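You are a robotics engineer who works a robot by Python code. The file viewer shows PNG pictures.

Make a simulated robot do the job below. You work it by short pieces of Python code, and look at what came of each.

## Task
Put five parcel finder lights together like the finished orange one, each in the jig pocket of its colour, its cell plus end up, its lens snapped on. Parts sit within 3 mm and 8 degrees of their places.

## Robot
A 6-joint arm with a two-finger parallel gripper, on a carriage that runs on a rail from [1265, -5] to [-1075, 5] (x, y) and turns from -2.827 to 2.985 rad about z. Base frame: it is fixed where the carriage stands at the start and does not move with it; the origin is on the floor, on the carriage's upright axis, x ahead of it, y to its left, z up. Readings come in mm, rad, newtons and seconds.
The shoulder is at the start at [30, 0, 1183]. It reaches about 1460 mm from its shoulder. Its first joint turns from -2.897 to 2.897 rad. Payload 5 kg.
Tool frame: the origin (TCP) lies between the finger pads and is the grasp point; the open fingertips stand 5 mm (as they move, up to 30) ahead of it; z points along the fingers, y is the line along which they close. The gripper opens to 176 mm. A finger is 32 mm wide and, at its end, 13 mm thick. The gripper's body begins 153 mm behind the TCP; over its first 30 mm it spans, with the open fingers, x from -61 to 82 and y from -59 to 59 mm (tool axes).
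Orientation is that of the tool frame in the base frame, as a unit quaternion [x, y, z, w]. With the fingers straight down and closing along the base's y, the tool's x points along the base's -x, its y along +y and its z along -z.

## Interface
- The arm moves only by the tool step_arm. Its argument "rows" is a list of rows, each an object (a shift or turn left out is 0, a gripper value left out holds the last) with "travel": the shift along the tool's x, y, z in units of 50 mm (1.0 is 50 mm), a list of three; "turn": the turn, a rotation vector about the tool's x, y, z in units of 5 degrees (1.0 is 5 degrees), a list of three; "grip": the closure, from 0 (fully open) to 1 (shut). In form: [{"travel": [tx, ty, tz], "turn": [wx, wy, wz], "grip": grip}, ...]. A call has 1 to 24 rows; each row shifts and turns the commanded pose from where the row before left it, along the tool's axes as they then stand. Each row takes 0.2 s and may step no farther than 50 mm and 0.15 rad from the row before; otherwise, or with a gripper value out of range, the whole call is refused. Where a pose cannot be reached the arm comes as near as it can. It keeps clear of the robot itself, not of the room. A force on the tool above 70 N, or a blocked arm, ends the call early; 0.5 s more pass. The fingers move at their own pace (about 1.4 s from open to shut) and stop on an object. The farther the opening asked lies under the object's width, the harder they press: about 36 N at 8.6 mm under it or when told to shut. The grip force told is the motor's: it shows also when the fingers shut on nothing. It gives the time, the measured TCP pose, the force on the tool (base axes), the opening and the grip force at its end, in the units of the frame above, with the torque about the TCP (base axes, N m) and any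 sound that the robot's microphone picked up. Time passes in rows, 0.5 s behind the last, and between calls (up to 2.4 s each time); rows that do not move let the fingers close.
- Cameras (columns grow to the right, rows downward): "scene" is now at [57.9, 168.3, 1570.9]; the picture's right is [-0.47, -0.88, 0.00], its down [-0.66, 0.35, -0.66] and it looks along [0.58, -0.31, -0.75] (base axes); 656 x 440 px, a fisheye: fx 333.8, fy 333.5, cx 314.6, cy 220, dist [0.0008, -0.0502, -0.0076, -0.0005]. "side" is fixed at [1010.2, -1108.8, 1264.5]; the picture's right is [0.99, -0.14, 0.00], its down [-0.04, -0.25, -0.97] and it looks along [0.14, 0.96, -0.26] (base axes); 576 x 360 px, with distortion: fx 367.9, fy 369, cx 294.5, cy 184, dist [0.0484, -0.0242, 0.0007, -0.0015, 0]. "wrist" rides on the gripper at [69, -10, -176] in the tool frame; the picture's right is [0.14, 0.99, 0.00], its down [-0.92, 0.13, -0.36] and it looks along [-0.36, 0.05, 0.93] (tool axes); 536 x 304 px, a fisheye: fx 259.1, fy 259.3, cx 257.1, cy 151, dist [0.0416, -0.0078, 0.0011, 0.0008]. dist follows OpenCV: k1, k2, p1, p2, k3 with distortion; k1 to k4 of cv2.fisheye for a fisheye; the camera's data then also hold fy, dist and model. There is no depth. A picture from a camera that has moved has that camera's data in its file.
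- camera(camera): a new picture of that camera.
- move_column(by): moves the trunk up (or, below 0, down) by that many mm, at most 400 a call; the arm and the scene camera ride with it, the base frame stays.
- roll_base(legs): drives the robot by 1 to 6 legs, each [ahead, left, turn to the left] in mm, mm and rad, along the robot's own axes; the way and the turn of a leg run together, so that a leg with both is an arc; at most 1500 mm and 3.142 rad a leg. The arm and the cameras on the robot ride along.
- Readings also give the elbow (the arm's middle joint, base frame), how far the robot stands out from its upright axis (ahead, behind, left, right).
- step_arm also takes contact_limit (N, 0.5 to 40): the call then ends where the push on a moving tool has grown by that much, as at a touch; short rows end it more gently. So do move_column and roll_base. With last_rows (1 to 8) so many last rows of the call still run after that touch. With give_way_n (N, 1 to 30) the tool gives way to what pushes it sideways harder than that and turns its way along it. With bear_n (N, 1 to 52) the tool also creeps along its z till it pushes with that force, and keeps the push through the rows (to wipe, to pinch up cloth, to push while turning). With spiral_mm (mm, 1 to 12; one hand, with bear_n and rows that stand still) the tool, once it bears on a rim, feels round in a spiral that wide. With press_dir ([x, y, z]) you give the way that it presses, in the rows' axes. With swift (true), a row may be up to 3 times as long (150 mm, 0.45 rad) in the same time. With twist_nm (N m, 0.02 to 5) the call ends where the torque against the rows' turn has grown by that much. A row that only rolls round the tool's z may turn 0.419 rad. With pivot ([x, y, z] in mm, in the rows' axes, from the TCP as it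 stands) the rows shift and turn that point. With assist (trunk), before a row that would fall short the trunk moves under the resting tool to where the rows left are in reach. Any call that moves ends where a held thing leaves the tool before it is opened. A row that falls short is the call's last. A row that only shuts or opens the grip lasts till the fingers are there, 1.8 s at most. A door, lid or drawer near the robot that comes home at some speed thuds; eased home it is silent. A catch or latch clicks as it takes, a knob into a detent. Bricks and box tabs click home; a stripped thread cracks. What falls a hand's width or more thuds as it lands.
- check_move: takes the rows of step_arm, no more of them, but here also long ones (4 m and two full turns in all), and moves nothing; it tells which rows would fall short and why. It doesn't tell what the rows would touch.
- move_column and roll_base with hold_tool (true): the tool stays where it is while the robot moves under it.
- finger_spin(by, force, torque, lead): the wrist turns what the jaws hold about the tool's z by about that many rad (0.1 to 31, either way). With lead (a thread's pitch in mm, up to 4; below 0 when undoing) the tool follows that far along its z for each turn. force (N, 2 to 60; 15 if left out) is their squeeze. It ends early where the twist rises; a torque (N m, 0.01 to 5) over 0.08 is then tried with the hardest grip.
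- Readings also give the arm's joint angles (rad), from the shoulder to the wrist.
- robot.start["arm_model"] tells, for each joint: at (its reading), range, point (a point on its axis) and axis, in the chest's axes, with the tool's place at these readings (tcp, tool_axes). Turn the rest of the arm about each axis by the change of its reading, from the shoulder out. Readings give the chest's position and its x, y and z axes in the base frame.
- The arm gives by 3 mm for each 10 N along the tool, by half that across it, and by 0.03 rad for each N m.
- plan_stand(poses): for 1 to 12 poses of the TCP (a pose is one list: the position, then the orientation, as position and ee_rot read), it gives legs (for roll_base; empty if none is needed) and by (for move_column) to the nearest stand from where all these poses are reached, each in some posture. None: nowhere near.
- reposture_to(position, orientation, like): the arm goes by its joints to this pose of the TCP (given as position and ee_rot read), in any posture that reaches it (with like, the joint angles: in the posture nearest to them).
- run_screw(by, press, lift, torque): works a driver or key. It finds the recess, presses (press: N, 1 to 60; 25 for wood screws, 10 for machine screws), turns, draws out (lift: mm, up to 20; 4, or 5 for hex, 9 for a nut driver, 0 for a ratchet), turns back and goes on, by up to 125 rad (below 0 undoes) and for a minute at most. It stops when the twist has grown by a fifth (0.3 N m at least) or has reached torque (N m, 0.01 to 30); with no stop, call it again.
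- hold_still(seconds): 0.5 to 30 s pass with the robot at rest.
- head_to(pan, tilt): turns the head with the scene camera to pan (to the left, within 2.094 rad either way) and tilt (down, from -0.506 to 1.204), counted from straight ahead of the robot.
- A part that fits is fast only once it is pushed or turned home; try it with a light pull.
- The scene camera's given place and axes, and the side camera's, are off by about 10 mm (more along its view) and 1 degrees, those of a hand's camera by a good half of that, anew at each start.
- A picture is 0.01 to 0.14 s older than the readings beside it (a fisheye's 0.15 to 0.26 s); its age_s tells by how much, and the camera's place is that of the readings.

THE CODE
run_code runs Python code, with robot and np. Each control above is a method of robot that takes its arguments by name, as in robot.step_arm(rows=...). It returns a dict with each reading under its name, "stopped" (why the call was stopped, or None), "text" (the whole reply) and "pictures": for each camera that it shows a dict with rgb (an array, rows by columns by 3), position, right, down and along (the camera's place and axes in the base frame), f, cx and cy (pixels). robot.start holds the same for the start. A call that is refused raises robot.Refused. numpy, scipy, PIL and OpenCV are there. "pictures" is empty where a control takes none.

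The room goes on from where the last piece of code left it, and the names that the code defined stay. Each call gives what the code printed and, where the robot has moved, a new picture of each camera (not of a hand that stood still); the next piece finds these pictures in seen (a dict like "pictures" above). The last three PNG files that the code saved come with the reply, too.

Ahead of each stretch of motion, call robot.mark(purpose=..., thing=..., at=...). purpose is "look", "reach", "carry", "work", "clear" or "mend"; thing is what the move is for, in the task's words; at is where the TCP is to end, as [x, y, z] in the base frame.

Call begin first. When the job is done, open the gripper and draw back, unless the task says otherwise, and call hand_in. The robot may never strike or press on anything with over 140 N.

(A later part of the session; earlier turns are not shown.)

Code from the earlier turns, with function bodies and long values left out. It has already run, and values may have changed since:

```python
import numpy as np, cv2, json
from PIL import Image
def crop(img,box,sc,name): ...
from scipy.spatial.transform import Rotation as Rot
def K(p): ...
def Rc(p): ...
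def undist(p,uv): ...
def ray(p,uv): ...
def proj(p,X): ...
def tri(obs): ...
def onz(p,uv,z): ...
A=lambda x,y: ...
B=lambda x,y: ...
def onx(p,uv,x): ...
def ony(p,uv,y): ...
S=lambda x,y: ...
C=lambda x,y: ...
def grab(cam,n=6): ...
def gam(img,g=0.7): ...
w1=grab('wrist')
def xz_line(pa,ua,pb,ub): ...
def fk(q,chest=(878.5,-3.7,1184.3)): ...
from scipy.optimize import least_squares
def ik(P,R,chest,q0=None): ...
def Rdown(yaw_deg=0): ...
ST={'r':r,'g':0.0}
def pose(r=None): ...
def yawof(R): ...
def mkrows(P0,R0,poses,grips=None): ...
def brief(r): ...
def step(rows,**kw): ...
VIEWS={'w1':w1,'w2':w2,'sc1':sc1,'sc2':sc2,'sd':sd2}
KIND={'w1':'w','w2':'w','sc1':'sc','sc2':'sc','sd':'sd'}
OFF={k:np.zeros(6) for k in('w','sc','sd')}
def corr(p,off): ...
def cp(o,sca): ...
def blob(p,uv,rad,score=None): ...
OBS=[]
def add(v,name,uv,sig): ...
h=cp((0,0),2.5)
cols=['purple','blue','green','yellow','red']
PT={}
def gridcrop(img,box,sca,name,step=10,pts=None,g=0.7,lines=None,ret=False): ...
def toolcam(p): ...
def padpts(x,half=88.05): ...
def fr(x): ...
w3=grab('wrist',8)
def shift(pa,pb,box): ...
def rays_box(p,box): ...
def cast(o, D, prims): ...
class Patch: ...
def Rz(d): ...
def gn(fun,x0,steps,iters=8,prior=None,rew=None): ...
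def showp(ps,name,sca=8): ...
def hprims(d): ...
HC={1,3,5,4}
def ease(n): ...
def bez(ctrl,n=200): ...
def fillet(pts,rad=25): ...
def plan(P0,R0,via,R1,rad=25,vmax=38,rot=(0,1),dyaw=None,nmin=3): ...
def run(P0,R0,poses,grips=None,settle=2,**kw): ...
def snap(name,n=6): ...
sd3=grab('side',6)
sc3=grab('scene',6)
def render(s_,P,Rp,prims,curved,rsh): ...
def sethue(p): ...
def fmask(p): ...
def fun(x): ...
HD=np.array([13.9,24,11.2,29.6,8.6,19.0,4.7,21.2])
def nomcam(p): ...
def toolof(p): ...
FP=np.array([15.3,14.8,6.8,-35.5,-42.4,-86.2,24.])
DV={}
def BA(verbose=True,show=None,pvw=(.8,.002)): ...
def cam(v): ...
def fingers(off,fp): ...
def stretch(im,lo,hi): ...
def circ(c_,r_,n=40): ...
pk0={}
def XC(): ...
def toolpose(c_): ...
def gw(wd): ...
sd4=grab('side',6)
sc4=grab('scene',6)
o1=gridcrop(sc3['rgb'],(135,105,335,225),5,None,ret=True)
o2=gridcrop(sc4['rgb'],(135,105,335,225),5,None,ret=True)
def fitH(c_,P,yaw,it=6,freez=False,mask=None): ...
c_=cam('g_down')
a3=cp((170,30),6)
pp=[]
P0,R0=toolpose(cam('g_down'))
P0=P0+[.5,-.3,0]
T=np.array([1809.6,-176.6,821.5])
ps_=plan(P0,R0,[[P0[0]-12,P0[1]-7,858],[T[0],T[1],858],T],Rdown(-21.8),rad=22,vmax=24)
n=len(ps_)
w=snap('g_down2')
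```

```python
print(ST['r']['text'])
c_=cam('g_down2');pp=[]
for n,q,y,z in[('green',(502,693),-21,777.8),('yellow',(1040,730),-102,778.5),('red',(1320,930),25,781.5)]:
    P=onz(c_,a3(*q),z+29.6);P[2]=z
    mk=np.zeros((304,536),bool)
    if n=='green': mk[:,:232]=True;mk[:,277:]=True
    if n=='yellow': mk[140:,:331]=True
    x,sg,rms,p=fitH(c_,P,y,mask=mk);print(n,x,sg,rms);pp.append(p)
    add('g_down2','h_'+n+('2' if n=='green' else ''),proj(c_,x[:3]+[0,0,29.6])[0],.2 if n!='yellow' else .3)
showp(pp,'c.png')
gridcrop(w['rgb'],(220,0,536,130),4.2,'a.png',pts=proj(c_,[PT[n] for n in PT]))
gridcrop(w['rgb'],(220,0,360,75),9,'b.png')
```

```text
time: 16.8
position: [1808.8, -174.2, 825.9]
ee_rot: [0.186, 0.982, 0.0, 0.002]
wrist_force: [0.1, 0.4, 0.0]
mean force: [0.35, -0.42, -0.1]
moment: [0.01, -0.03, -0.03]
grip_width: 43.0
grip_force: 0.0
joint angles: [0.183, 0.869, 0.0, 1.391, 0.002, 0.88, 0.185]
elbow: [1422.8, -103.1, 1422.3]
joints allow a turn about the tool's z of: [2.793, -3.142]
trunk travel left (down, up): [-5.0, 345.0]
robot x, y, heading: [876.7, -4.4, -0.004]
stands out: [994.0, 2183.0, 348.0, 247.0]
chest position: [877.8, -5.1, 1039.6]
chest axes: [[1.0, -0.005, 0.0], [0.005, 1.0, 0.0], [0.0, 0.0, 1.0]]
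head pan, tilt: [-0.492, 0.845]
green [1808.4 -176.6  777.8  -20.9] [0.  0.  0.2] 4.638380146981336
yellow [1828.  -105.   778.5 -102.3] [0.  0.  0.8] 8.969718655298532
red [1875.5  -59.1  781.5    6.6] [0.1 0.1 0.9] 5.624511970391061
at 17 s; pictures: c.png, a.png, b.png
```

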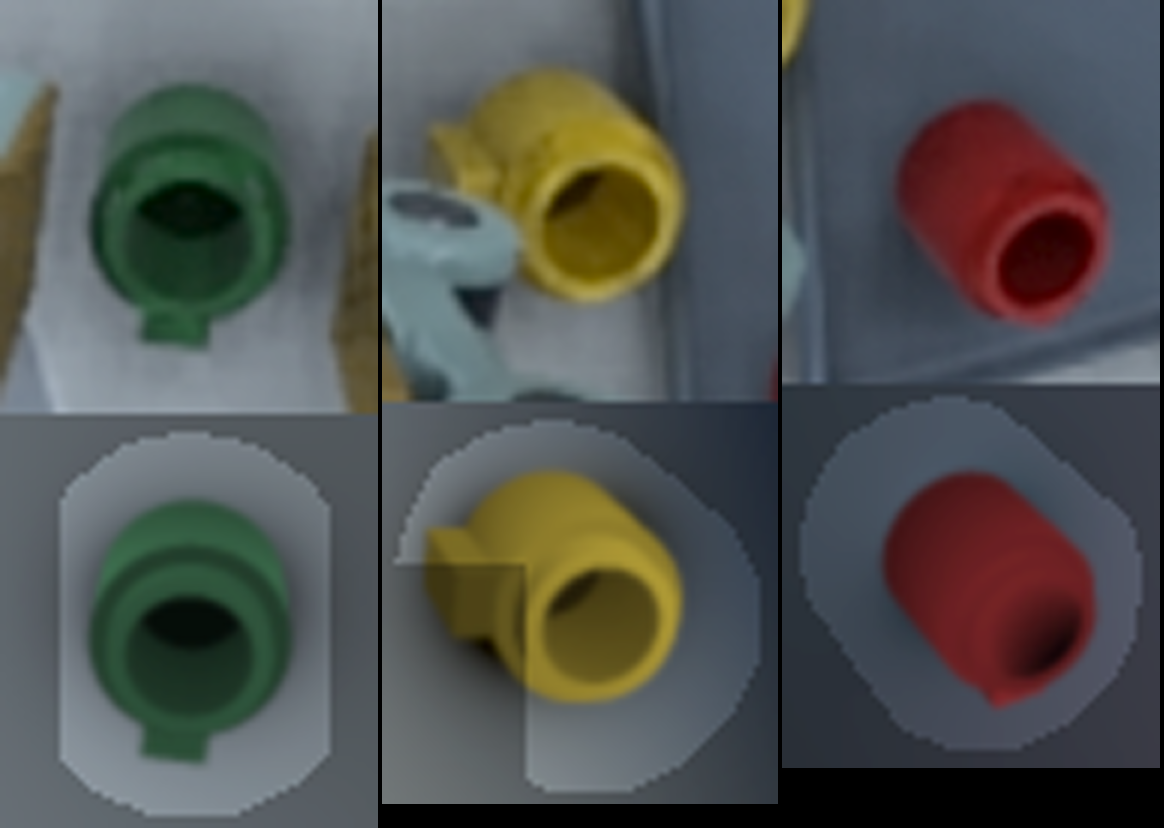

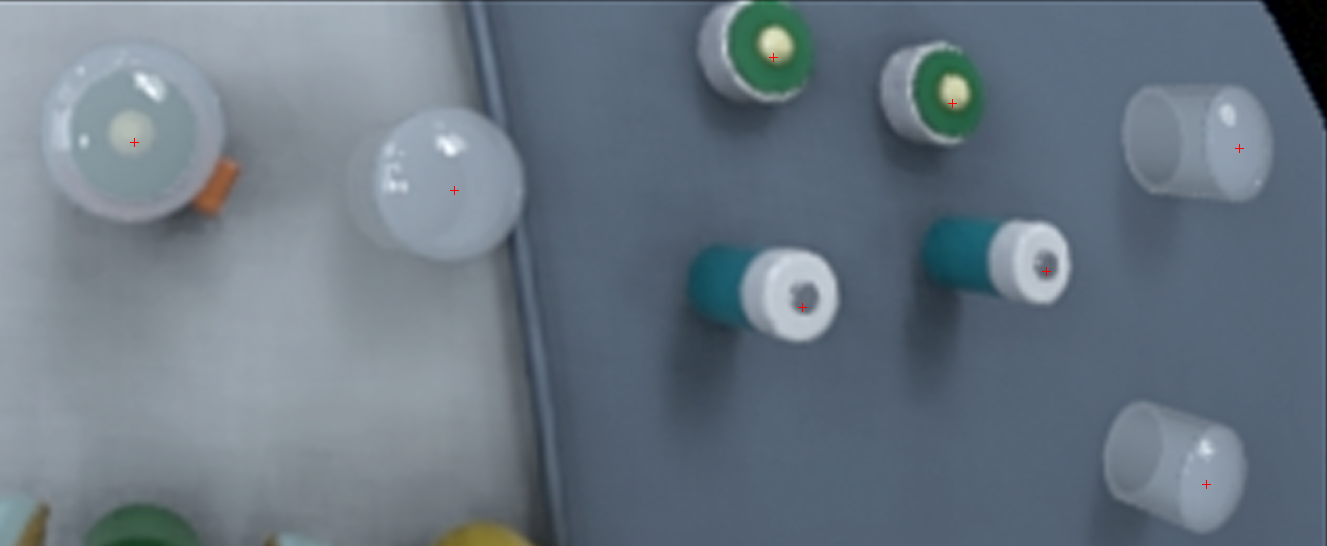

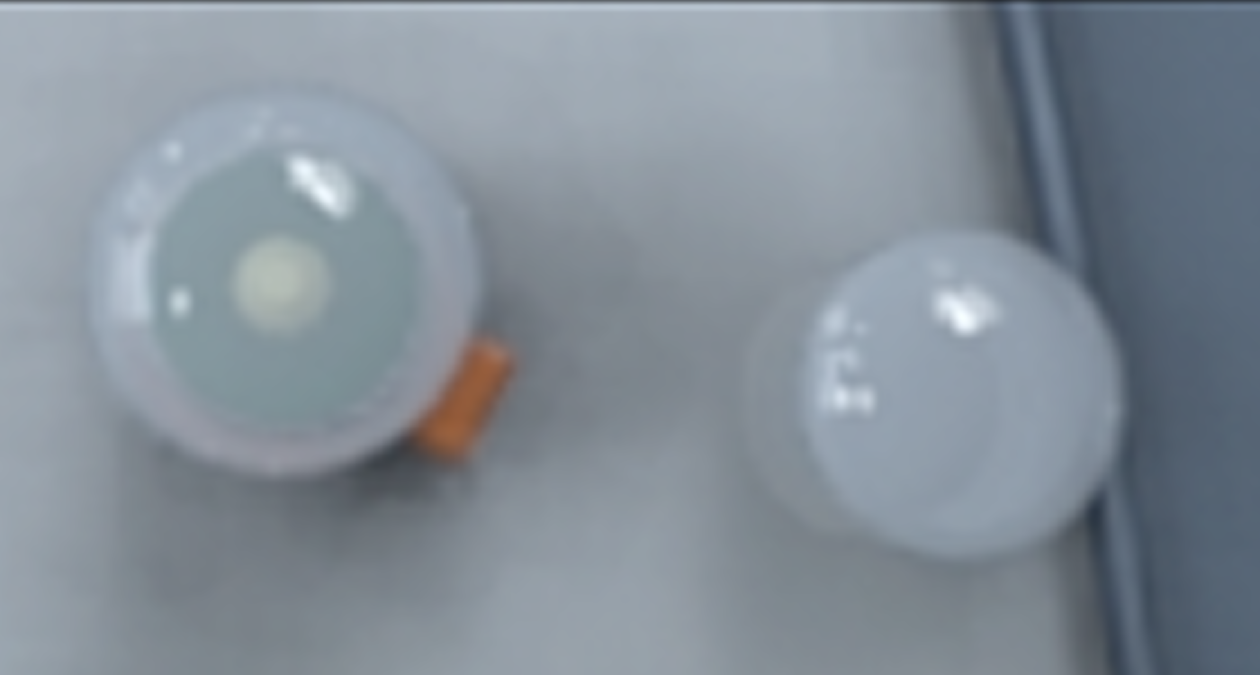

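```python
OBS[:]=[o for o in OBS if not(o[0]=='g_down2' and o[1]=='h_red')]
x,sg,rms,p=fitH(c_,np.array([1878.2,-57,781.5]),25);print(x,rms);add('g_down2','h_red',proj(c_,x[:3]+[0,0,29.6])[0],.25)
a4=cp((220,0),4.2)
for n,q in dict(orange=(131,133),led1=(776,46),led2=(954,91),cell1=(804,298),cell2=(1046,264),lens1=(449,184),lens3=(1240,143),lens4=(1213,478)).items(): add('g_down2',n,a4(*q),.4 if n[:3] in('led','cel','ora') else .8)
P0,R0=toolpose(c_);T=np.array([1808.4,-176.6,821.5])
robot.mark(purpose="reach",thing="green housing",at=T.tolist())
rows=mkrows(P0,R0,[(P0+(T-P0)*a,R0) for a in(.55,1,1)],[gw(40),gw(36),gw(33)])+[{'grip':gw(22.5)}]+[{'travel':[0,0,0]}]*2
step(rows)
w=snap('g_grip');print(toolpose(cam('g_grip'))[0]);gridcrop(w['rgb'],(200,90,310,200),8,'a.png')
```

```text
[1878.6  -56.7  781.5   25.2] 3.9233704947830135
t 18.7 P [1811.7 -176.1  820.4] yaw -21.43 lean(0.11,-0.02) F [-0.7, -0.7, 0.9] M [0.04, -0.01, -0.01] w 28.2 gf 16.4 stop: None
    ['mean force: [0.0, 0.23, 0.06]']
[1810.  -175.9  819.5]
at 19 s; pictures: scene, wrist, side, a.png
```

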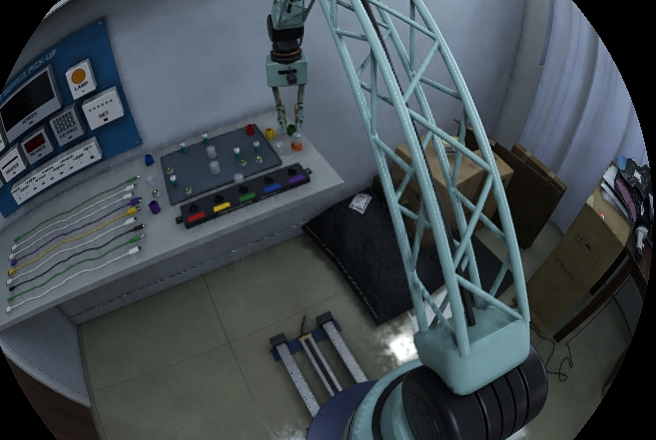

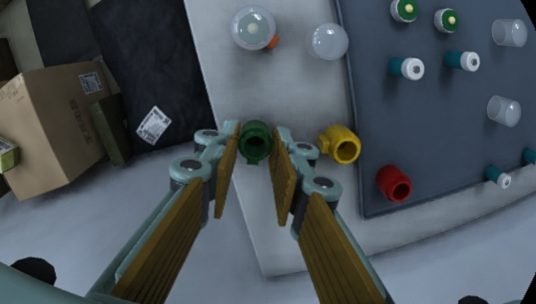

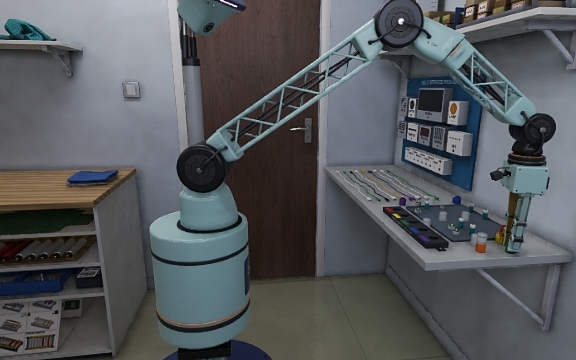

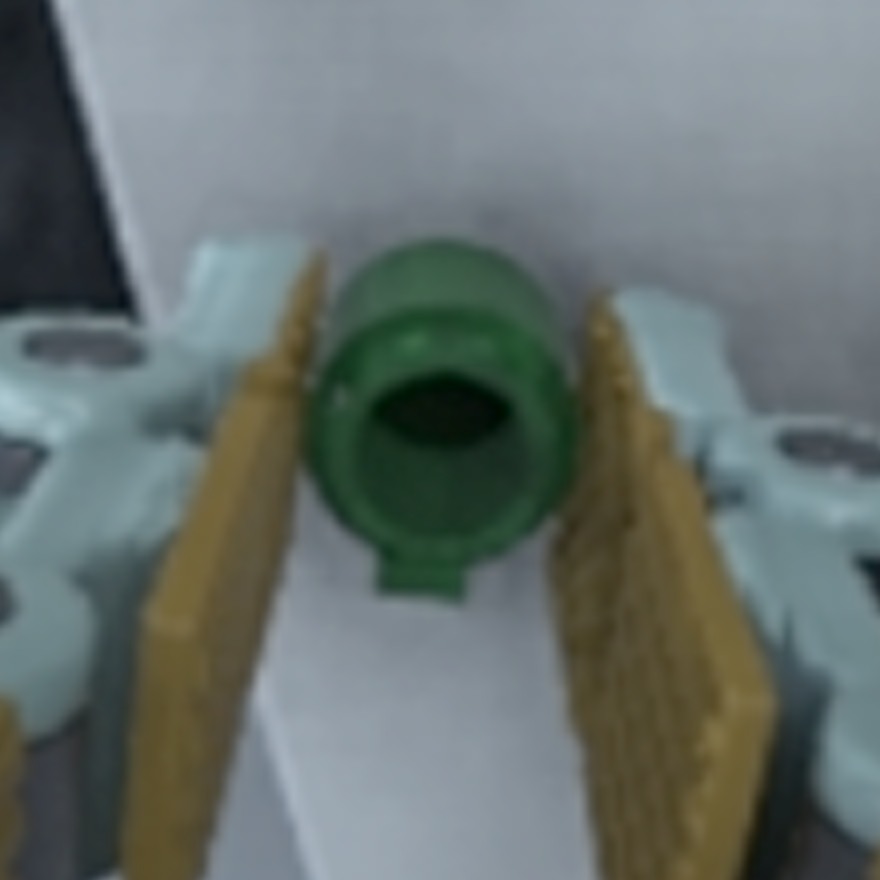

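```python
def fingermask(wd,ext=30):
    X=XC();m=np.zeros((304,536),np.uint8)
    for sy in(-1,1):
        for (z0,z1,y0,y1,hw) in[(-12,ext,wd/2-.2,wd/2+13.5,16.3),(-70,-12,wd/2,wd/2+30,21),(-153,-70,wd/2+3,max(wd/2+32,52),21)]:
            pts=np.array([[sx*hw,sy*y,z] for sx in(-1,1) for y in(y0,y1) for z in np.linspace(z0,z1,4)])
            cv2.fillConvexPoly(m,cv2.convexHull(np.round(proj(X,pts)*4).astype(np.int32)),1,8,2)
    return m>0
def inhand(c_,P,yaw):
    Pt,Rt=toolpose(c_);return Rt.T@(P-Pt),Rt.T@Rz(yaw)
c_=cam('g_grip');x,sg,rms,p=fitH(c_,np.array([1808.4,-176.6,777.8]),-21,mask=fingermask(28.2));print(x,rms);showp([p],'b.png')
HAND=inhand(c_,x[:3],x[3]);print(HAND[0],yawof(toolpose(c_)[1])-x[3])
CMD={}
def tool_for(P,yaw):   # tool pose that puts the held part upright at P with that yaw
    R=Rz(yaw)@HAND[1].T;return np.array(P)-R@HAND[0],R
P0,R0=toolpose(c_);P0=P0+[0,-.7,-.3]
JY=-0.15
T,R1=tool_for(pk0['green']+[0,0,8],JY);R1=Rdown(yawof(R1));print(T,yawof(R1))
robot.mark(purpose="carry",thing="green housing to the green jig pocket",at=(T-[0,0,19]).tolist())
ps_=plan(P0,R0,[[P0[0],P0[1],884],[T[0],T[1],884],T],R1,rad=[40,30],vmax=36,rot=(.1,.75));n=len(ps_);print(n)
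run(P0,R0,ps_,[gw(18.5)]*n,settle=3);CMD['P'],CMD['R']=ps_[-1]
w=snap('g_pk');print(toolpose(cam('g_pk'))[0]);gridcrop(w['rgb'],(0,0,536,304),2.5,'a.png')
```

```text
[1808.9 -175.4  777.8  -20.7] 3.803288248566326
[ 1.1 -0.  41.7] -0.8487249847220077
[1612.4   57.3  846.3] -0.9987249847220092
14
t 22.2 P [1612.8   58.6  845. ] yaw -1.15 lean(0.11,-0.46) F [-0.2, -0.7, 0.2] M [0.0, 0.04, 0.01] w 28.2 gf 34.1 stop: None
    ['mean force: [0.06, 0.08, -0.5]']
  err vs aim [ 0.4  1.3 -1.3] [-0.46, -0.11, -0.15]
[1612.4   56.7  845.6]
at 22 s; pictures: scene, wrist, side, b.png, a.png
```

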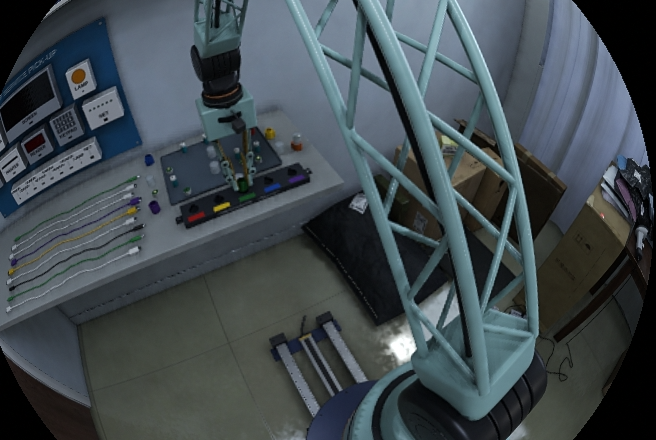

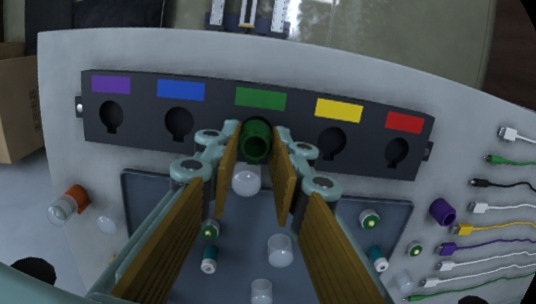

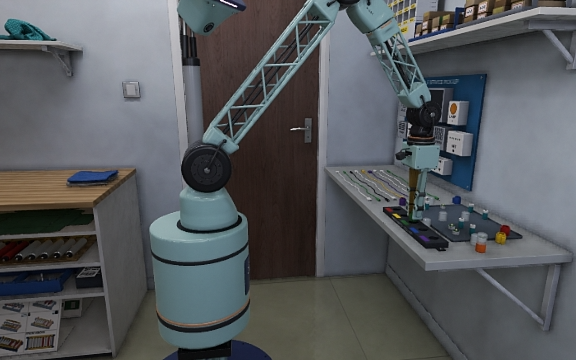

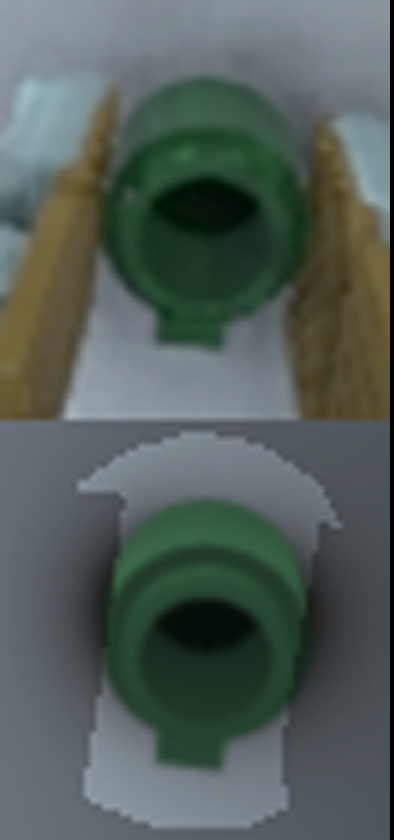

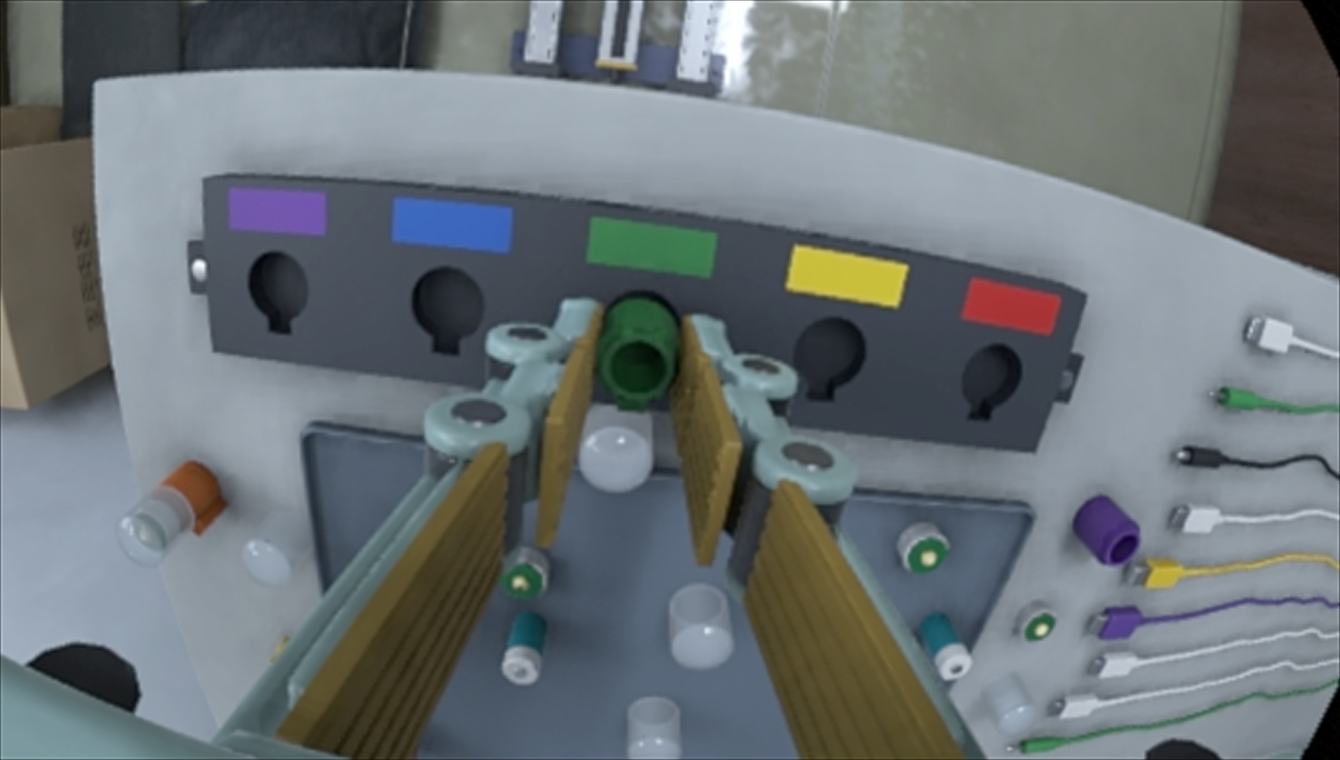

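```python
from scipy.ndimage import map_coordinates
def edges(p,X,Tn,search=2.5,mask=None,sign=0,minc=6,chan=None):
    uv=proj(p,X);t=proj(p,X+Tn*.3)-uv;t/=np.linalg.norm(t,axis=1)[:,None];nrm=np.c_[t[:,1],-t[:,0]]
    ss=np.arange(-search-1.5,search+1.51,.25);pts=uv[:,None]+ss[None,:,None]*nrm[:,None]
    im=p['f32'] if chan is None else chan[...,None]
    pr=np.stack([sum(map_coordinates(im[...,k],[pts[...,1]+o*t[:,1:2],pts[...,0]+o*t[:,0:1]],order=1,mode='nearest') for o in(-.7,0,.7))/3 for k in range(im.shape[2])],-1)
    d=pr[:,6:]-pr[:,:-6];g_=np.linalg.norm(d,axis=2) if sign==0 else np.maximum(sign*d.mean(2)*1.73,0);s2=ss[3:-3]
    ok=np.ones(len(uv),bool);off=np.zeros(len(uv))
    for i in range(len(uv)):
        j=np.argmax(g_[i]*np.exp(-.5*(s2/(search*1.2))**2))
        while 0<j<len(s2)-1 and g_[i,j+1]>g_[i,j]: j+=1
        while 0<j<len(s2)-1 and g_[i,j-1]>g_[i,j]: j-=1
        if j<2 or j>len(s2)-3 or g_[i,j]<minc: ok[i]=False;continue
        lo,hi=max(j-4,0),min(j+5,len(s2));ww=np.maximum(g_[i,lo:hi]-.6*g_[i,j],0);off[i]=(ww*s2[lo:hi]).sum()/ww.sum()
    q=uv+off[:,None]*nrm;H_,W_=im.shape[:2];ok&=(q[:,0]>3)&(q[:,0]<W_-4)&(q[:,1]>3)&(q[:,1]<H_-4)
    if mask is not None: ok&=~mask[np.clip(q[:,1].round().astype(int),0,H_-1),np.clip(q[:,0].round().astype(int),0,W_-1)]
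    return q,nrm,ok
JD=np.array([72,-30,25,9,14.5,19.5,5.4]);JP=np.array([1611.2,57.3,796.6,-.15])
def jigpts(jd,pockets=range(5)):
    pit,lx,lw,lh,pr,sx,sw=jd;X=[];Tn=[];kind=[]
    for k in range(5):
        y=(k-2)*pit
        for u in np.linspace(-.85,.85,12):
            for sg_ in(-1,1): X.append((lx+sg_*lh,y+u*lw,0));Tn.append((0,1,0));kind.append(0)
        for u in np.linspace(-.65,.65,6):
            for sg_ in(-1,1): X.append((lx+u*lh,y+sg_*lw,0));Tn.append((1,0,0));kind.append(0)
        if k in pockets:
            for t in np.radians(np.arange(36,325,12)): X.append((pr*np.cos(t),y+pr*np.sin(t),0));Tn.append((-np.sin(t),np.cos(t),0));kind.append(1)
            for u in(-.4,0,.4): X.append((sx,y+u*sw,0));Tn.append((0,1,0));kind.append(1)
            for u in(16,17.2):
                for sg_ in(-1,1): X.append((u,y+sg_*sw,0));Tn.append((-sg_,0,0));kind.append(1)
    return np.array(X),np.array(Tn,float),np.array(kind)
def j2w(X,jp=None):
    jp=JP if jp is None else jp;return X@Rz(jp[3]).T+jp[:3]
def pocket(n): return j2w(np.array([0,(cols.index(n)-2)*JD[0],0.]))
def locjig(v,pockets=(),mask=None,freedims=False,verbose=True,prot=.003):
    p=VIEWS[v];base=OFF['w'];x=np.r_[np.zeros(6),JD[1:]]
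    if mask is None: mask=cv2.dilate(fingermask(p.get('gw',176)).astype(np.uint8),np.ones((7,7)))>0
    for it,sr in enumerate((4,2.5,1.5)):
        jd=np.r_[JD[0],x[6:]];X,Tn,kd=jigpts(jd,pockets);c_=corr(p,base+x[:6])
        q,nr,ok=edges(c_,j2w(X),Tn@Rz(JP[3]).T,sr,mask,minc=25)
        q1,_,ok1=edges(c_,j2w(X),Tn@Rz(JP[3]).T,sr,mask,sign=-1,minc=4);q2,_,ok2=edges(c_,j2w(X),Tn@Rz(JP[3]).T,sr,mask,sign=1,minc=4)
        if ok2[kd==1].sum()>ok1[kd==1].sum(): q1,ok1=q2,ok2
        q[kd==1]=q1[kd==1];ok[kd==1]=ok1[kd==1]
        def fr(x):
            X=jigpts(np.r_[JD[0],x[6:]],pockets)[0];e_=((proj(corr(p,base+x[:6]),j2w(X))-q)*nr).sum(1)[ok]/.35
            return np.r_[e_,x[:3]/2.5,x[3:6]/prot,(x[6:]-JD[1:])/(np.array([2,2,2,2,2,2]) if freedims else np.array([.01,.3,.3,.01,.01,.01]))]
        o=least_squares(fr,x,loss='soft_l1',x_scale='jac');x=o.x
    DV[v]=x[:6];e_=o.fun[:ok.sum()]*.35
    if verbose: print(v,'n',ok.sum(),'rms %.2f'%e_.std(),'dv',x[:3],np.degrees(x[3:6]).round(2).tolist(),'dims',x[6:].round(2).tolist())
    return x,q[ok]
mk=cv2.dilate(fingermask(28.2).astype(np.uint8),np.ones((7,7)))>0
print(toolpose(cam('g_pk'))[0])
x,q=locjig('g_pk',(0,1,3,4),freedims=True);print(toolpose(cam('g_pk'))[0],np.degrees(toolpose(cam('g_pk'))[1][:2,2]))
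gridcrop(w['rgb'],(70,55,450,190),3.5,'a.png',pts=q,g=.5)
dv3=DV['w3'].copy();x3,q=locjig('w3',range(5),freedims=True);print(dv3[:3],np.degrees(dv3[3:]))
gridcrop(w['rgb'],(215,100,295,180),12,'b.png',g=.5)
```

```text
[1612.4   56.7  845.6]
g_pk n 283 rms 0.11 dv [-0.  -0.5 -0.4] [-0.54, 0.06, -0.04] dims [-29.87, 22.16, 8.15, 14.24, 19.62, 5.46]
[1613.4   57.1  846.4] [ 0.6 -0.3]
w3 n 335 rms 0.11 dv [-1.4 -0.2 -1.7] [-0.36, 0.01, -0.08] dims [-31.94, 22.22, 10.05, 14.26, 19.39, 5.41]
[-0.8  0.8 -0.7] [-0.1 -0.   0.1]
at 22 s; pictures: a.png, b.png
```

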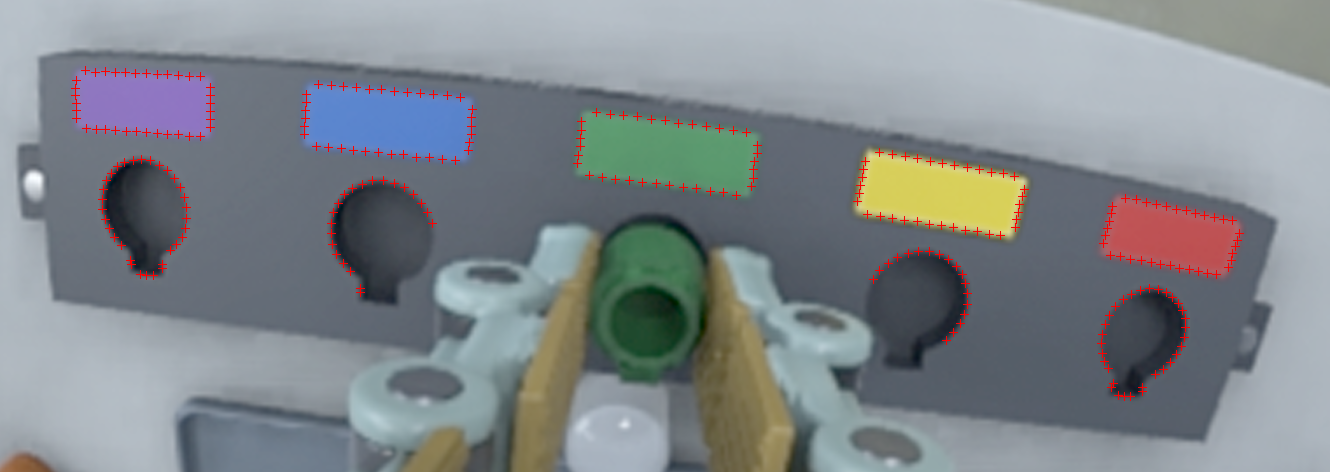

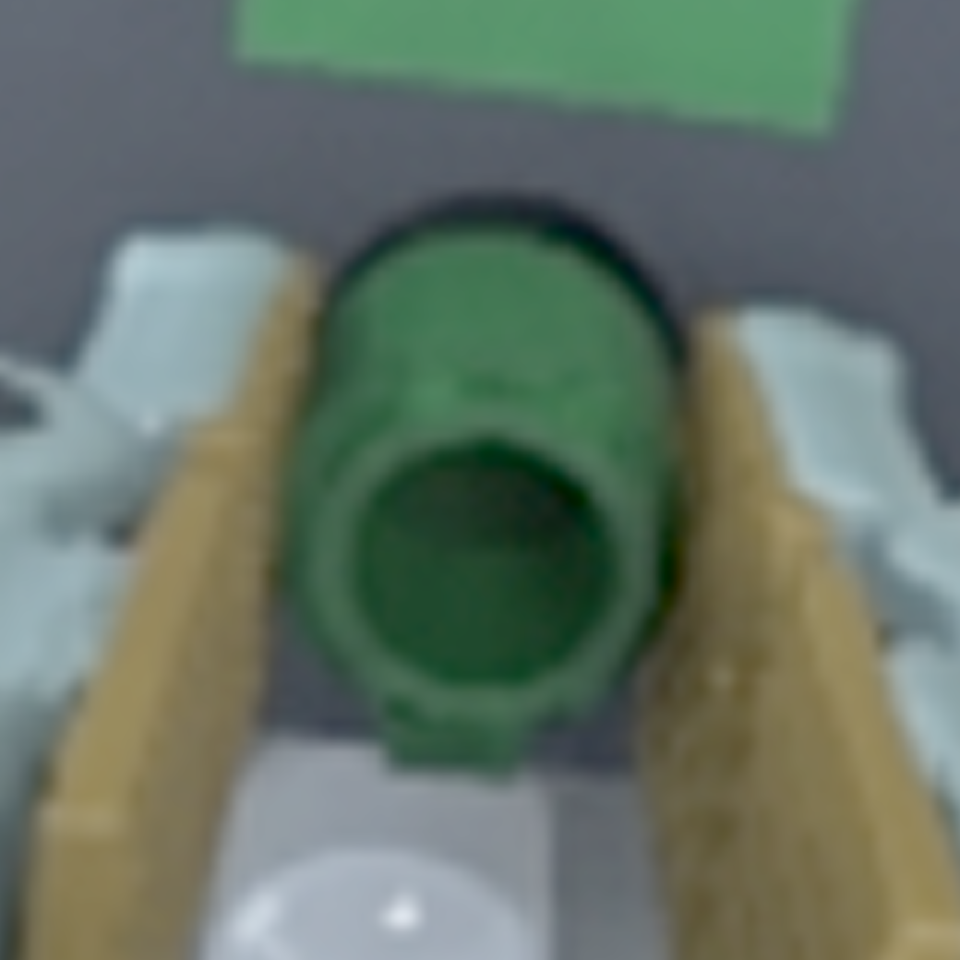

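```python
JD=np.array([72,-29.87,22.16,8.15,14.24,19.6,5.45])
JE={}
def locjig(v,pockets=(),mask=None,verbose=True,prot=.002,srs=(3,2,1.5),keep=True,x0=None):
    p=VIEWS[v];base=OFF['w'];x=np.zeros(6) if x0 is None else x0
    if mask is None: mask=cv2.dilate(fingermask(p.get('gw',176)).astype(np.uint8),np.ones((7,7)))>0
    X,Tn,kd=jigpts(JD,pockets)
    for it,sr in enumerate(srs):
        c_=corr(p,base+x)
        im=p['f32'];sat=im.max(2)-im.min(2)
        if it==0: q,nr,ok=edges(c_,j2w(X),Tn@Rz(JP[3]).T,sr,mask,minc=10,chan=sat)
        else: q,nr,ok=edges(c_,j2w(X),Tn@Rz(JP[3]).T,sr,mask,minc=22)
        if (kd==1).any():
            q1,_,ok1=edges(c_,j2w(X),Tn@Rz(JP[3]).T,sr,mask,sign=-1,minc=4);q2,_,ok2=edges(c_,j2w(X),Tn@Rz(JP[3]).T,sr,mask,sign=1,minc=4)
            if ok2[kd==1].sum()>ok1[kd==1].sum(): q1,ok1=q2,ok2
            q[kd==1]=q1[kd==1];ok[kd==1]=ok1[kd==1]
        def fr(x): return np.r_[((proj(corr(p,base+x),j2w(X))-q)*nr).sum(1)[ok]/.35,x[:3]/2,x[3:6]/prot]
        o=least_squares(fr,x,loss='cauchy' if it else 'soft_l1',x_scale='jac');x=o.x
    DV[v]=x;e_=o.fun[:ok.sum()]*.35;good=abs(e_)<.6
    if keep: JE[v]=(X[ok][good],q[ok][good],nr[ok][good])
    if verbose: print(v,'n',ok.sum(),good.sum(),'rms %.2f'%e_[good].std(),'dv',x[:3],np.degrees(x[3:6]).round(2).tolist())
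    return q[ok][good]
locjig('g_pk',(0,1,3,4),x0=DV['g_pk']);locjig('w3',range(5),x0=dv3)
w1['gw']=176;locjig('w1',range(1,5),x0=DV['w1'])
def refine_dot(p,uv,rad=3,dark=False):
    im=p['f32'];ch=im[...,0];u,v=int(round(uv[0])),int(round(uv[1]));pa=ch[v-rad:v+rad+1,u-rad:u+rad+1]
    if dark: pa=-pa
    ww=np.maximum(pa-(pa.max()+np.percentile(pa,25))/2,0);Y,X=np.mgrid[v-rad:v+rad+1,u-rad:u+rad+1];return np.array([(ww*X).sum(),(ww*Y).sum()])/ww.sum()
for n,q in dict(led2=(520,583),led3=(929,558),led5=(1042,629)).items(): add('g_pk',n,refine_dot(w,h(*q)),.4)
for n,q in dict(cell2=(521,671),cell5=(958,667),lens2=(615,460),lens3=(702,645),orange=(144,537),lens1=(266,561),lens5=(1016,712)).items(): add('g_pk',n,h(*q),.6 if n[0]=='c' else 1)
c_=cam('g_pk');P=onz(c_,h(1123,548),807);P[2]=777.5
for y0 in(40,80):
    x,sg,rms,p=fitH(c_,P,y0);print(x,rms)
add('g_pk','h_purple',proj(c_,x[:3]+[0,0,29.6])[0],.3)
JS=[1.0]
def BA(verbose=True,show=None,pvw=(.7,.0015)):
    names=sorted({o[1] for o in OBS})
    for n in names:
        if n not in PT: PT[n]=tri([(cam(o[0]),o[2]) for o in OBS if o[1]==n])[0] if sum(o[1]==n for o in OBS)>1 else None
    names=[n for n in names if PT[n] is not None]
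    for n in [n for n in PT if PT[n] is None]: del PT[n]
    ks=list(OFF);vs=sorted({o[0] for o in OBS}|set(JE))
    by={v:[o for o in OBS if o[0]==v and o[1] in names] for v in vs}
    idx={v:[names.index(o[1]) for o in by[v]] for v in vs};U={v:np.array([o[2] for o in by[v]]) for v in vs};SG={v:np.array([o[3] for o in by[v]])[:,None] for v in vs}
    pri={'w':np.r_[[4]*3,[.008]*3],'sc':np.r_[7,7,12,[.02]*3],'sd':np.r_[7,7,12,[.013]*3]}
    pv={v:(np.r_[[pvw[0]]*3,[pvw[1]]*3] if KIND[v]=='w' else np.r_[[.8]*3,[.001]*3])*(2.5 if v=='w1' else 1) for v in vs}
    n0=6*len(ks);n1=n0+6*len(vs);n2=n1+12
    labi=[names.index('lab_'+n) for n in cols];labX=np.array([[JD[1],(k-2)*JD[0],0] for k in range(5)])
    def un(x):
        off={k:x[6*i:6*i+6]*pri[k] for i,k in enumerate(ks)}
        dv={v:x[n0+6*i:n0+6*i+6]*pv[v] for i,v in enumerate(vs)};return off,dv,x[n1:n1+7],x[n1+7:n2],x[n2:].reshape(-1,3)
    def fres(x):
        off,dv,fp,jp,X=un(x);out=[x[:n1],fingers(off['w'],fp),((j2w(labX*jp[4],jp)-X[labi])/.15).ravel()]
        for v in vs:
            c_=corr(VIEWS[v],off[KIND[v]]+dv[v])
            if idx[v]: out.append(((proj(c_,X[idx[v]])-U[v])/SG[v]).ravel())
            if v in JE: A_,q,nr=JE[v];out.append(((proj(c_,j2w(A_*jp[4],jp))-q)*nr).sum(1)/.45)
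        return np.concatenate(out)
    x0=np.r_[np.concatenate([OFF[k]/pri[k] for k in ks]),np.concatenate([DV.get(v,np.zeros(6))/pv[v] for v in vs]),FP,JP,1.0,np.concatenate([PT[n] for n in names])]
    o=least_squares(fres,x0,loss='soft_l1',f_scale=2,x_scale='jac',max_nfev=15)
    off,dv,fp,jp,X=un(o.x);OFF.update(off);DV.update(dv);FP[:]=fp;JP[:]=jp[:4];cov=np.linalg.inv(o.jac.T@o.jac);sg=np.sqrt(np.diag(cov))
    JD[:]*=jp[4]
    for v in JE: JE[v]=(JE[v][0]*jp[4],)+JE[v][1:]
    for i,n in enumerate(names):PT[n]=X[i]
    if verbose:
        for i,k in enumerate(ks):print(k,OFF[k][:3],np.degrees(OFF[k][3:]).round(2).tolist(),'+-',(sg[6*i:6*i+6]*pri[k])[:3],np.degrees((sg[6*i:6*i+6]*pri[k])[3:]).round(2).tolist())
        print('fingers',FP,fingers(OFF['w'],FP).std().round(2),'jig',JP.round(2).tolist(),'pitch %.2f +- %.2f'%(JD[0],72*sg[n2-1]))
        for v in vs:
            rr=proj(cam(v),X[idx[v]])-U[v] if idx[v] else np.zeros((1,2));print(v,'rms %.2f'%np.sqrt((rr**2).mean()),Rc(VIEWS[v])@dv[v][:3],np.degrees(dv[v][3:]).round(2).tolist(),[(by[v][i][1],rr[i].round(1).tolist()) for i in range(len(rr)) if np.linalg.norm(rr[i])>1.2])
        sx=sg[n2:].reshape(-1,3)
        for i,n in enumerate(names):
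            if show is None or n.startswith(show):print(n,X[i],sx[i])
BA(show=('h_','cell','led','lens','ora'))
```

```text
g_pk n 283 283 rms 0.11 dv [ 0.1 -1.1 -0.4] [-0.7, 0.04, -0.04]
w3 n 330 330 rms 0.11 dv [-1.3 -2.7 -2.4] [-0.8, -0.02, -0.07]
w1 n 275 275 rms 0.15 dv [-1.8 -0.7 -0.4] [-0.04, 0.29, -0.02]
[1686.2  309.9  777.5   48. ] 6.503946441950513
[1686.2  309.9  777.5   72. ] 6.547346177056843
w [ 1.4 -1.1  0.3] [-0.14, 0.22, -0.48] +- [0.3 0.5 0.8] [0.11, 0.08, 0.07]
sc [-8.6 -1.9 18.5] [-1.39, -1.6, 0.06] +- [3.4 3.4 3.1] [0.19, 0.2, 0.13]
sd [ 3.5  0.4 -4.4] [0.12, 0.05, 0.32] +- [3.8 4.  4.3] [0.16, 0.16, 0.21]
fingers [ 15.2  15.    5.  -36.4 -43.1 -86.5  24.8] 0.95 jig [1610.63, 57.28, 796.02, -0.14] pitch 71.88 +- 0.19
g_down rms 0.04 [-0.1 -0.1  0.3] [0.0, 0.0, -0.03] []
g_down2 rms 0.22 [ 0.8  0.2 -0.2] [-0.05, -0.01, 0.02] []
g_hover rms 0.20 [-1.3  0.7 -0.9] [0.06, -0.02, -0.02] []
g_pk rms 0.46 [0.6 0.3 0.1] [-0.04, 0.01, 0.01] [('orange', [0.8, -1.0])]
sc1 rms 0.28 [-0.4 -0.2 -0.1] [-0.02, 0.03, 0.0] [('lens1', [0.8, -1.0])]
sc2 rms 0.35 [0.5 0.3 0. ] [0.01, -0.03, -0.0] [('jigA', [0.4, 1.4])]
sd rms 0.25 [ 0. -0.  0.] [0.0, 0.0, 0.0] []
w1 rms 0.29 [-2.7 -0.6  0.1] [-0.1, 0.08, -0.03] []
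w3 rms 0.42 [-0.1 -1.1  0.6] [-0.07, -0.02, 0.01] [('lens4', [0.6, 1.3])]
cell1 [1772.5  -41.7  814.9] [0.6 0.8 1.5]
cell2 [1772.4   22.8  814.2] [0.7 0.7 1.3]
cell3 [1910.2   91.7  815.2] [1.3 1.3 1.8]
cell4 [1905.7  171.7  813.7] [1.3 1.5 1.7]
cell5 [1753.   231.4  814.2] [1.4 1.5 1.8]
h_blue [1925.8  295.4  807.8] [3.3 2.2 2.7]
h_green [1883.6 -131.4  807. ] [0.9 0.5 1.6]
h_green2 [1809.3 -176.5  807.5] [0.6 0.5 1.6]
h_purple [1683.8  306.2  808.2] [1.1 1.7 1.7]
h_red [1879.7  -56.6  810.9] [0.8 0.5 1.4]
h_yellow [1829.3 -105.   807.8] [0.6 0.4 1.4]
led1 [1724.1  -26.7  792.4] [0.6 0.8 1.6]
led2 [1735.7   18.1  793.8] [0.6 0.6 1.3]
led3 [1702.2  203.2  793.1] [1.1 1.3 1.8]
led4 [1828.   239.5  793.4] [1.2 1.7 1.7]
led5 [1751.2  297.9  790. ] [1.4 1.7 1.8]
lens1 [1742.8 -104.2  802.7] [0.7 0.6 1.6]
lens2 [1660.3   53.9  804.9] [0.9 0.9 1.6]
lens3 [1749.1  102.8  808.5] [1.  1.1 1.5]
lens4 [1831.7   91.7  807.7] [0.9 1.2 1.6]
lens5 [1809.3  304.8  801.5] [2.5 2.1 2.4]
orange [1725.  -158.1  825.4] [0.6 0.5 1.4]
at 22 s; pictures: none, as the robot has not moved
```

```python
ZS=777.9;ZT=781.2
def fitHeld(v,kindfit,wd,**kw):
    c_=cam(v);Pt,Rt=toolpose(c_);P=Pt+Rt@HAND[0];Rp=Rt@HAND[1];return c_,Pt,Rt,P,Rp
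c_=cam('g_grip');x,sg,rms,p=fitH(c_,np.array([1808.9,-175.4,ZS]),-21,mask=fingermask(28.2));HAND=inhand(c_,x[:3],x[3]);print(x,HAND[0],yawof(toolpose(c_)[1])-x[3])
def fitHin(v,tilt=False):
    c_=cam(v);Pt,Rt=toolpose(c_);P=Pt+Rt@HAND[0];Rp=Rt@HAND[1]
    p=sethue(Patch(c_,P,20,31,fingermask(28.2)))
    def po(x): return P+np.r_[x[:2],0],Rot.from_rotvec(np.radians([0,x[3] if tilt else 0,0])).as_matrix()@Rz(x[2])@Rp
    x,sg,rms=gn(lambda x:p.render(*po(x),hprims(HD),HC,HD[0]),np.zeros(4 if tilt else 3),[.3,.3,2,1.5][:4 if tilt else 3],6,rew=p.reweight)
    print('in-hand change',x.round(2).tolist(),'rms %.1f'%rms);return po(x),p
(Pp,Rp),p=fitHin('g_pk');_,p2=fitHin('g_pk',True);showp([p,p2],'a.png')
print('part',Pp,np.degrees(np.arctan2(Rp[1,0],Rp[0,0])),np.degrees(Rp[:2,2]),'pocket',pocket('green'),JP[3]);print(toolpose(cam('g_pk'))[0])
c_=cam('g_pk');gridcrop(w['rgb'],(215,100,295,180),12,'b.png',g=.5,lines=[proj(c_,circ(pocket('green'),JD[4])),(proj(c_,circ(Pp,HD[0])),(255,255,0))])
```

```text
[1809.  -175.4  777.9  -20.6] [ 1.  -0.  41.6] -0.8868694369725283
in-hand change [-0.23, -0.19, 1.17] rms 6.5
in-hand change [0.04, -0.22, 1.46, -0.72] rms 6.6
part [1611.8   56.6  804.1] 0.911738225831644 [-0.1  0.5] pocket [1610.6   57.3  796. ] -0.13780808290454757
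[1613.1   57.1  845.7]
at 22 s; pictures: a.png, b.png
```

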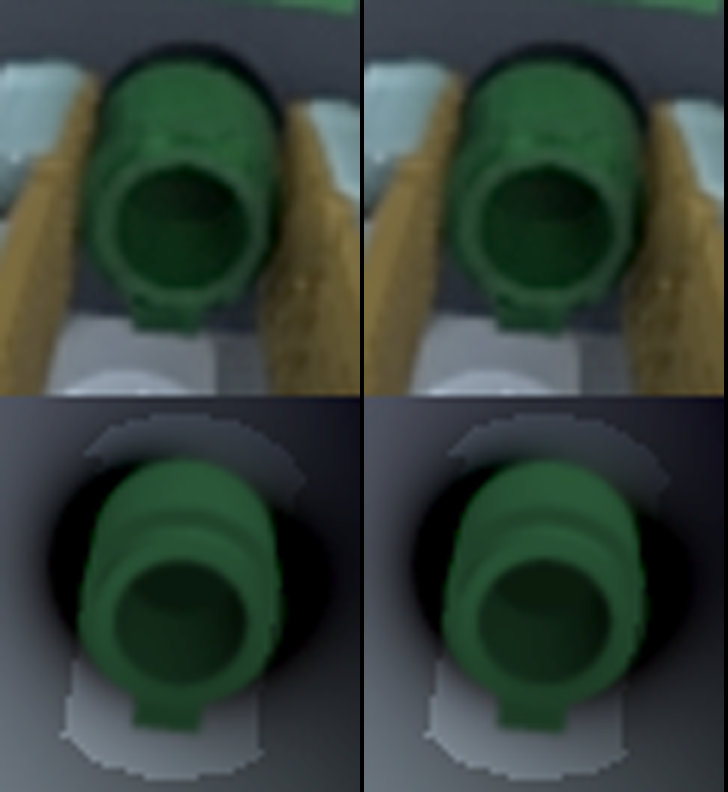

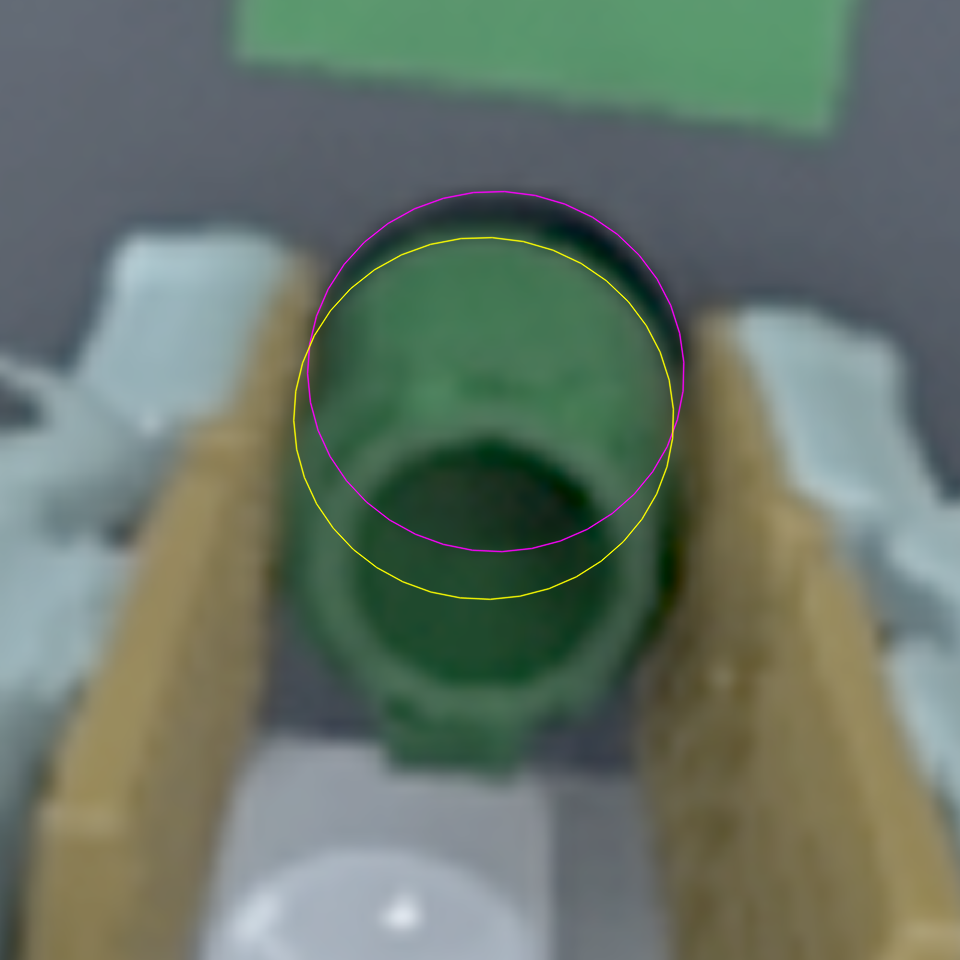

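```python
P0,R0=toolpose(cam('g_pk'));d=pocket('green')-Pp;print(d)
robot.mark(purpose="carry",thing="green housing into its pocket",at=(P0+d-[0,0,11]).tolist())
R1=Rz(-.5)@R0
zs=[-1.5,-3.5,-5.5,-7.5,-9.5,-11.5,-13.5,-15.5,-17.5,-19,-20.5,-22,-23.5]
poses=[(P0+np.r_[d[:2]*min(1,(i+1)/2),z],R1) for i,z in enumerate(zs)]
r=step(mkrows(P0,R0,poses),contact_limit=6)
w=snap('g_in');locjig('g_in',(0,1,3,4),prot=.001);Pt,Rt=toolpose(cam('g_in'));print(Pt,Pt+Rt@HAND[0]-pocket('green'))
gridcrop(w['rgb'],(200,90,310,200),8,'a.png',g=.5)
```

```text
[-1.2  0.7 -8.1]
t 24.2 P [1613.7   57.7  838.5] yaw -1.60 lean(0.34,-0.46) F [1.1, 0.0, -0.3] M [0.01, 0.02, 0.03] w 28.2 gf 33.8 stop: stopped in row 7: the force on the tool changed by as much as was asked; the commanded pose now lies on the row's line, as far along as the tool got
    ["stopped in row 7: the force on the tool changed by as much as was asked; the commanded pose now lies on the row's line, as far along as the tool got"]
g_in n 280 280 rms 0.11 dv [ 0.2 -1.9  0.1] [-0.52, -0.14, -0.02]
[1612.1   57.3  838.3] [ 1.  -0.4  0.7]
at 24 s; pictures: scene, wrist, side, a.png
```

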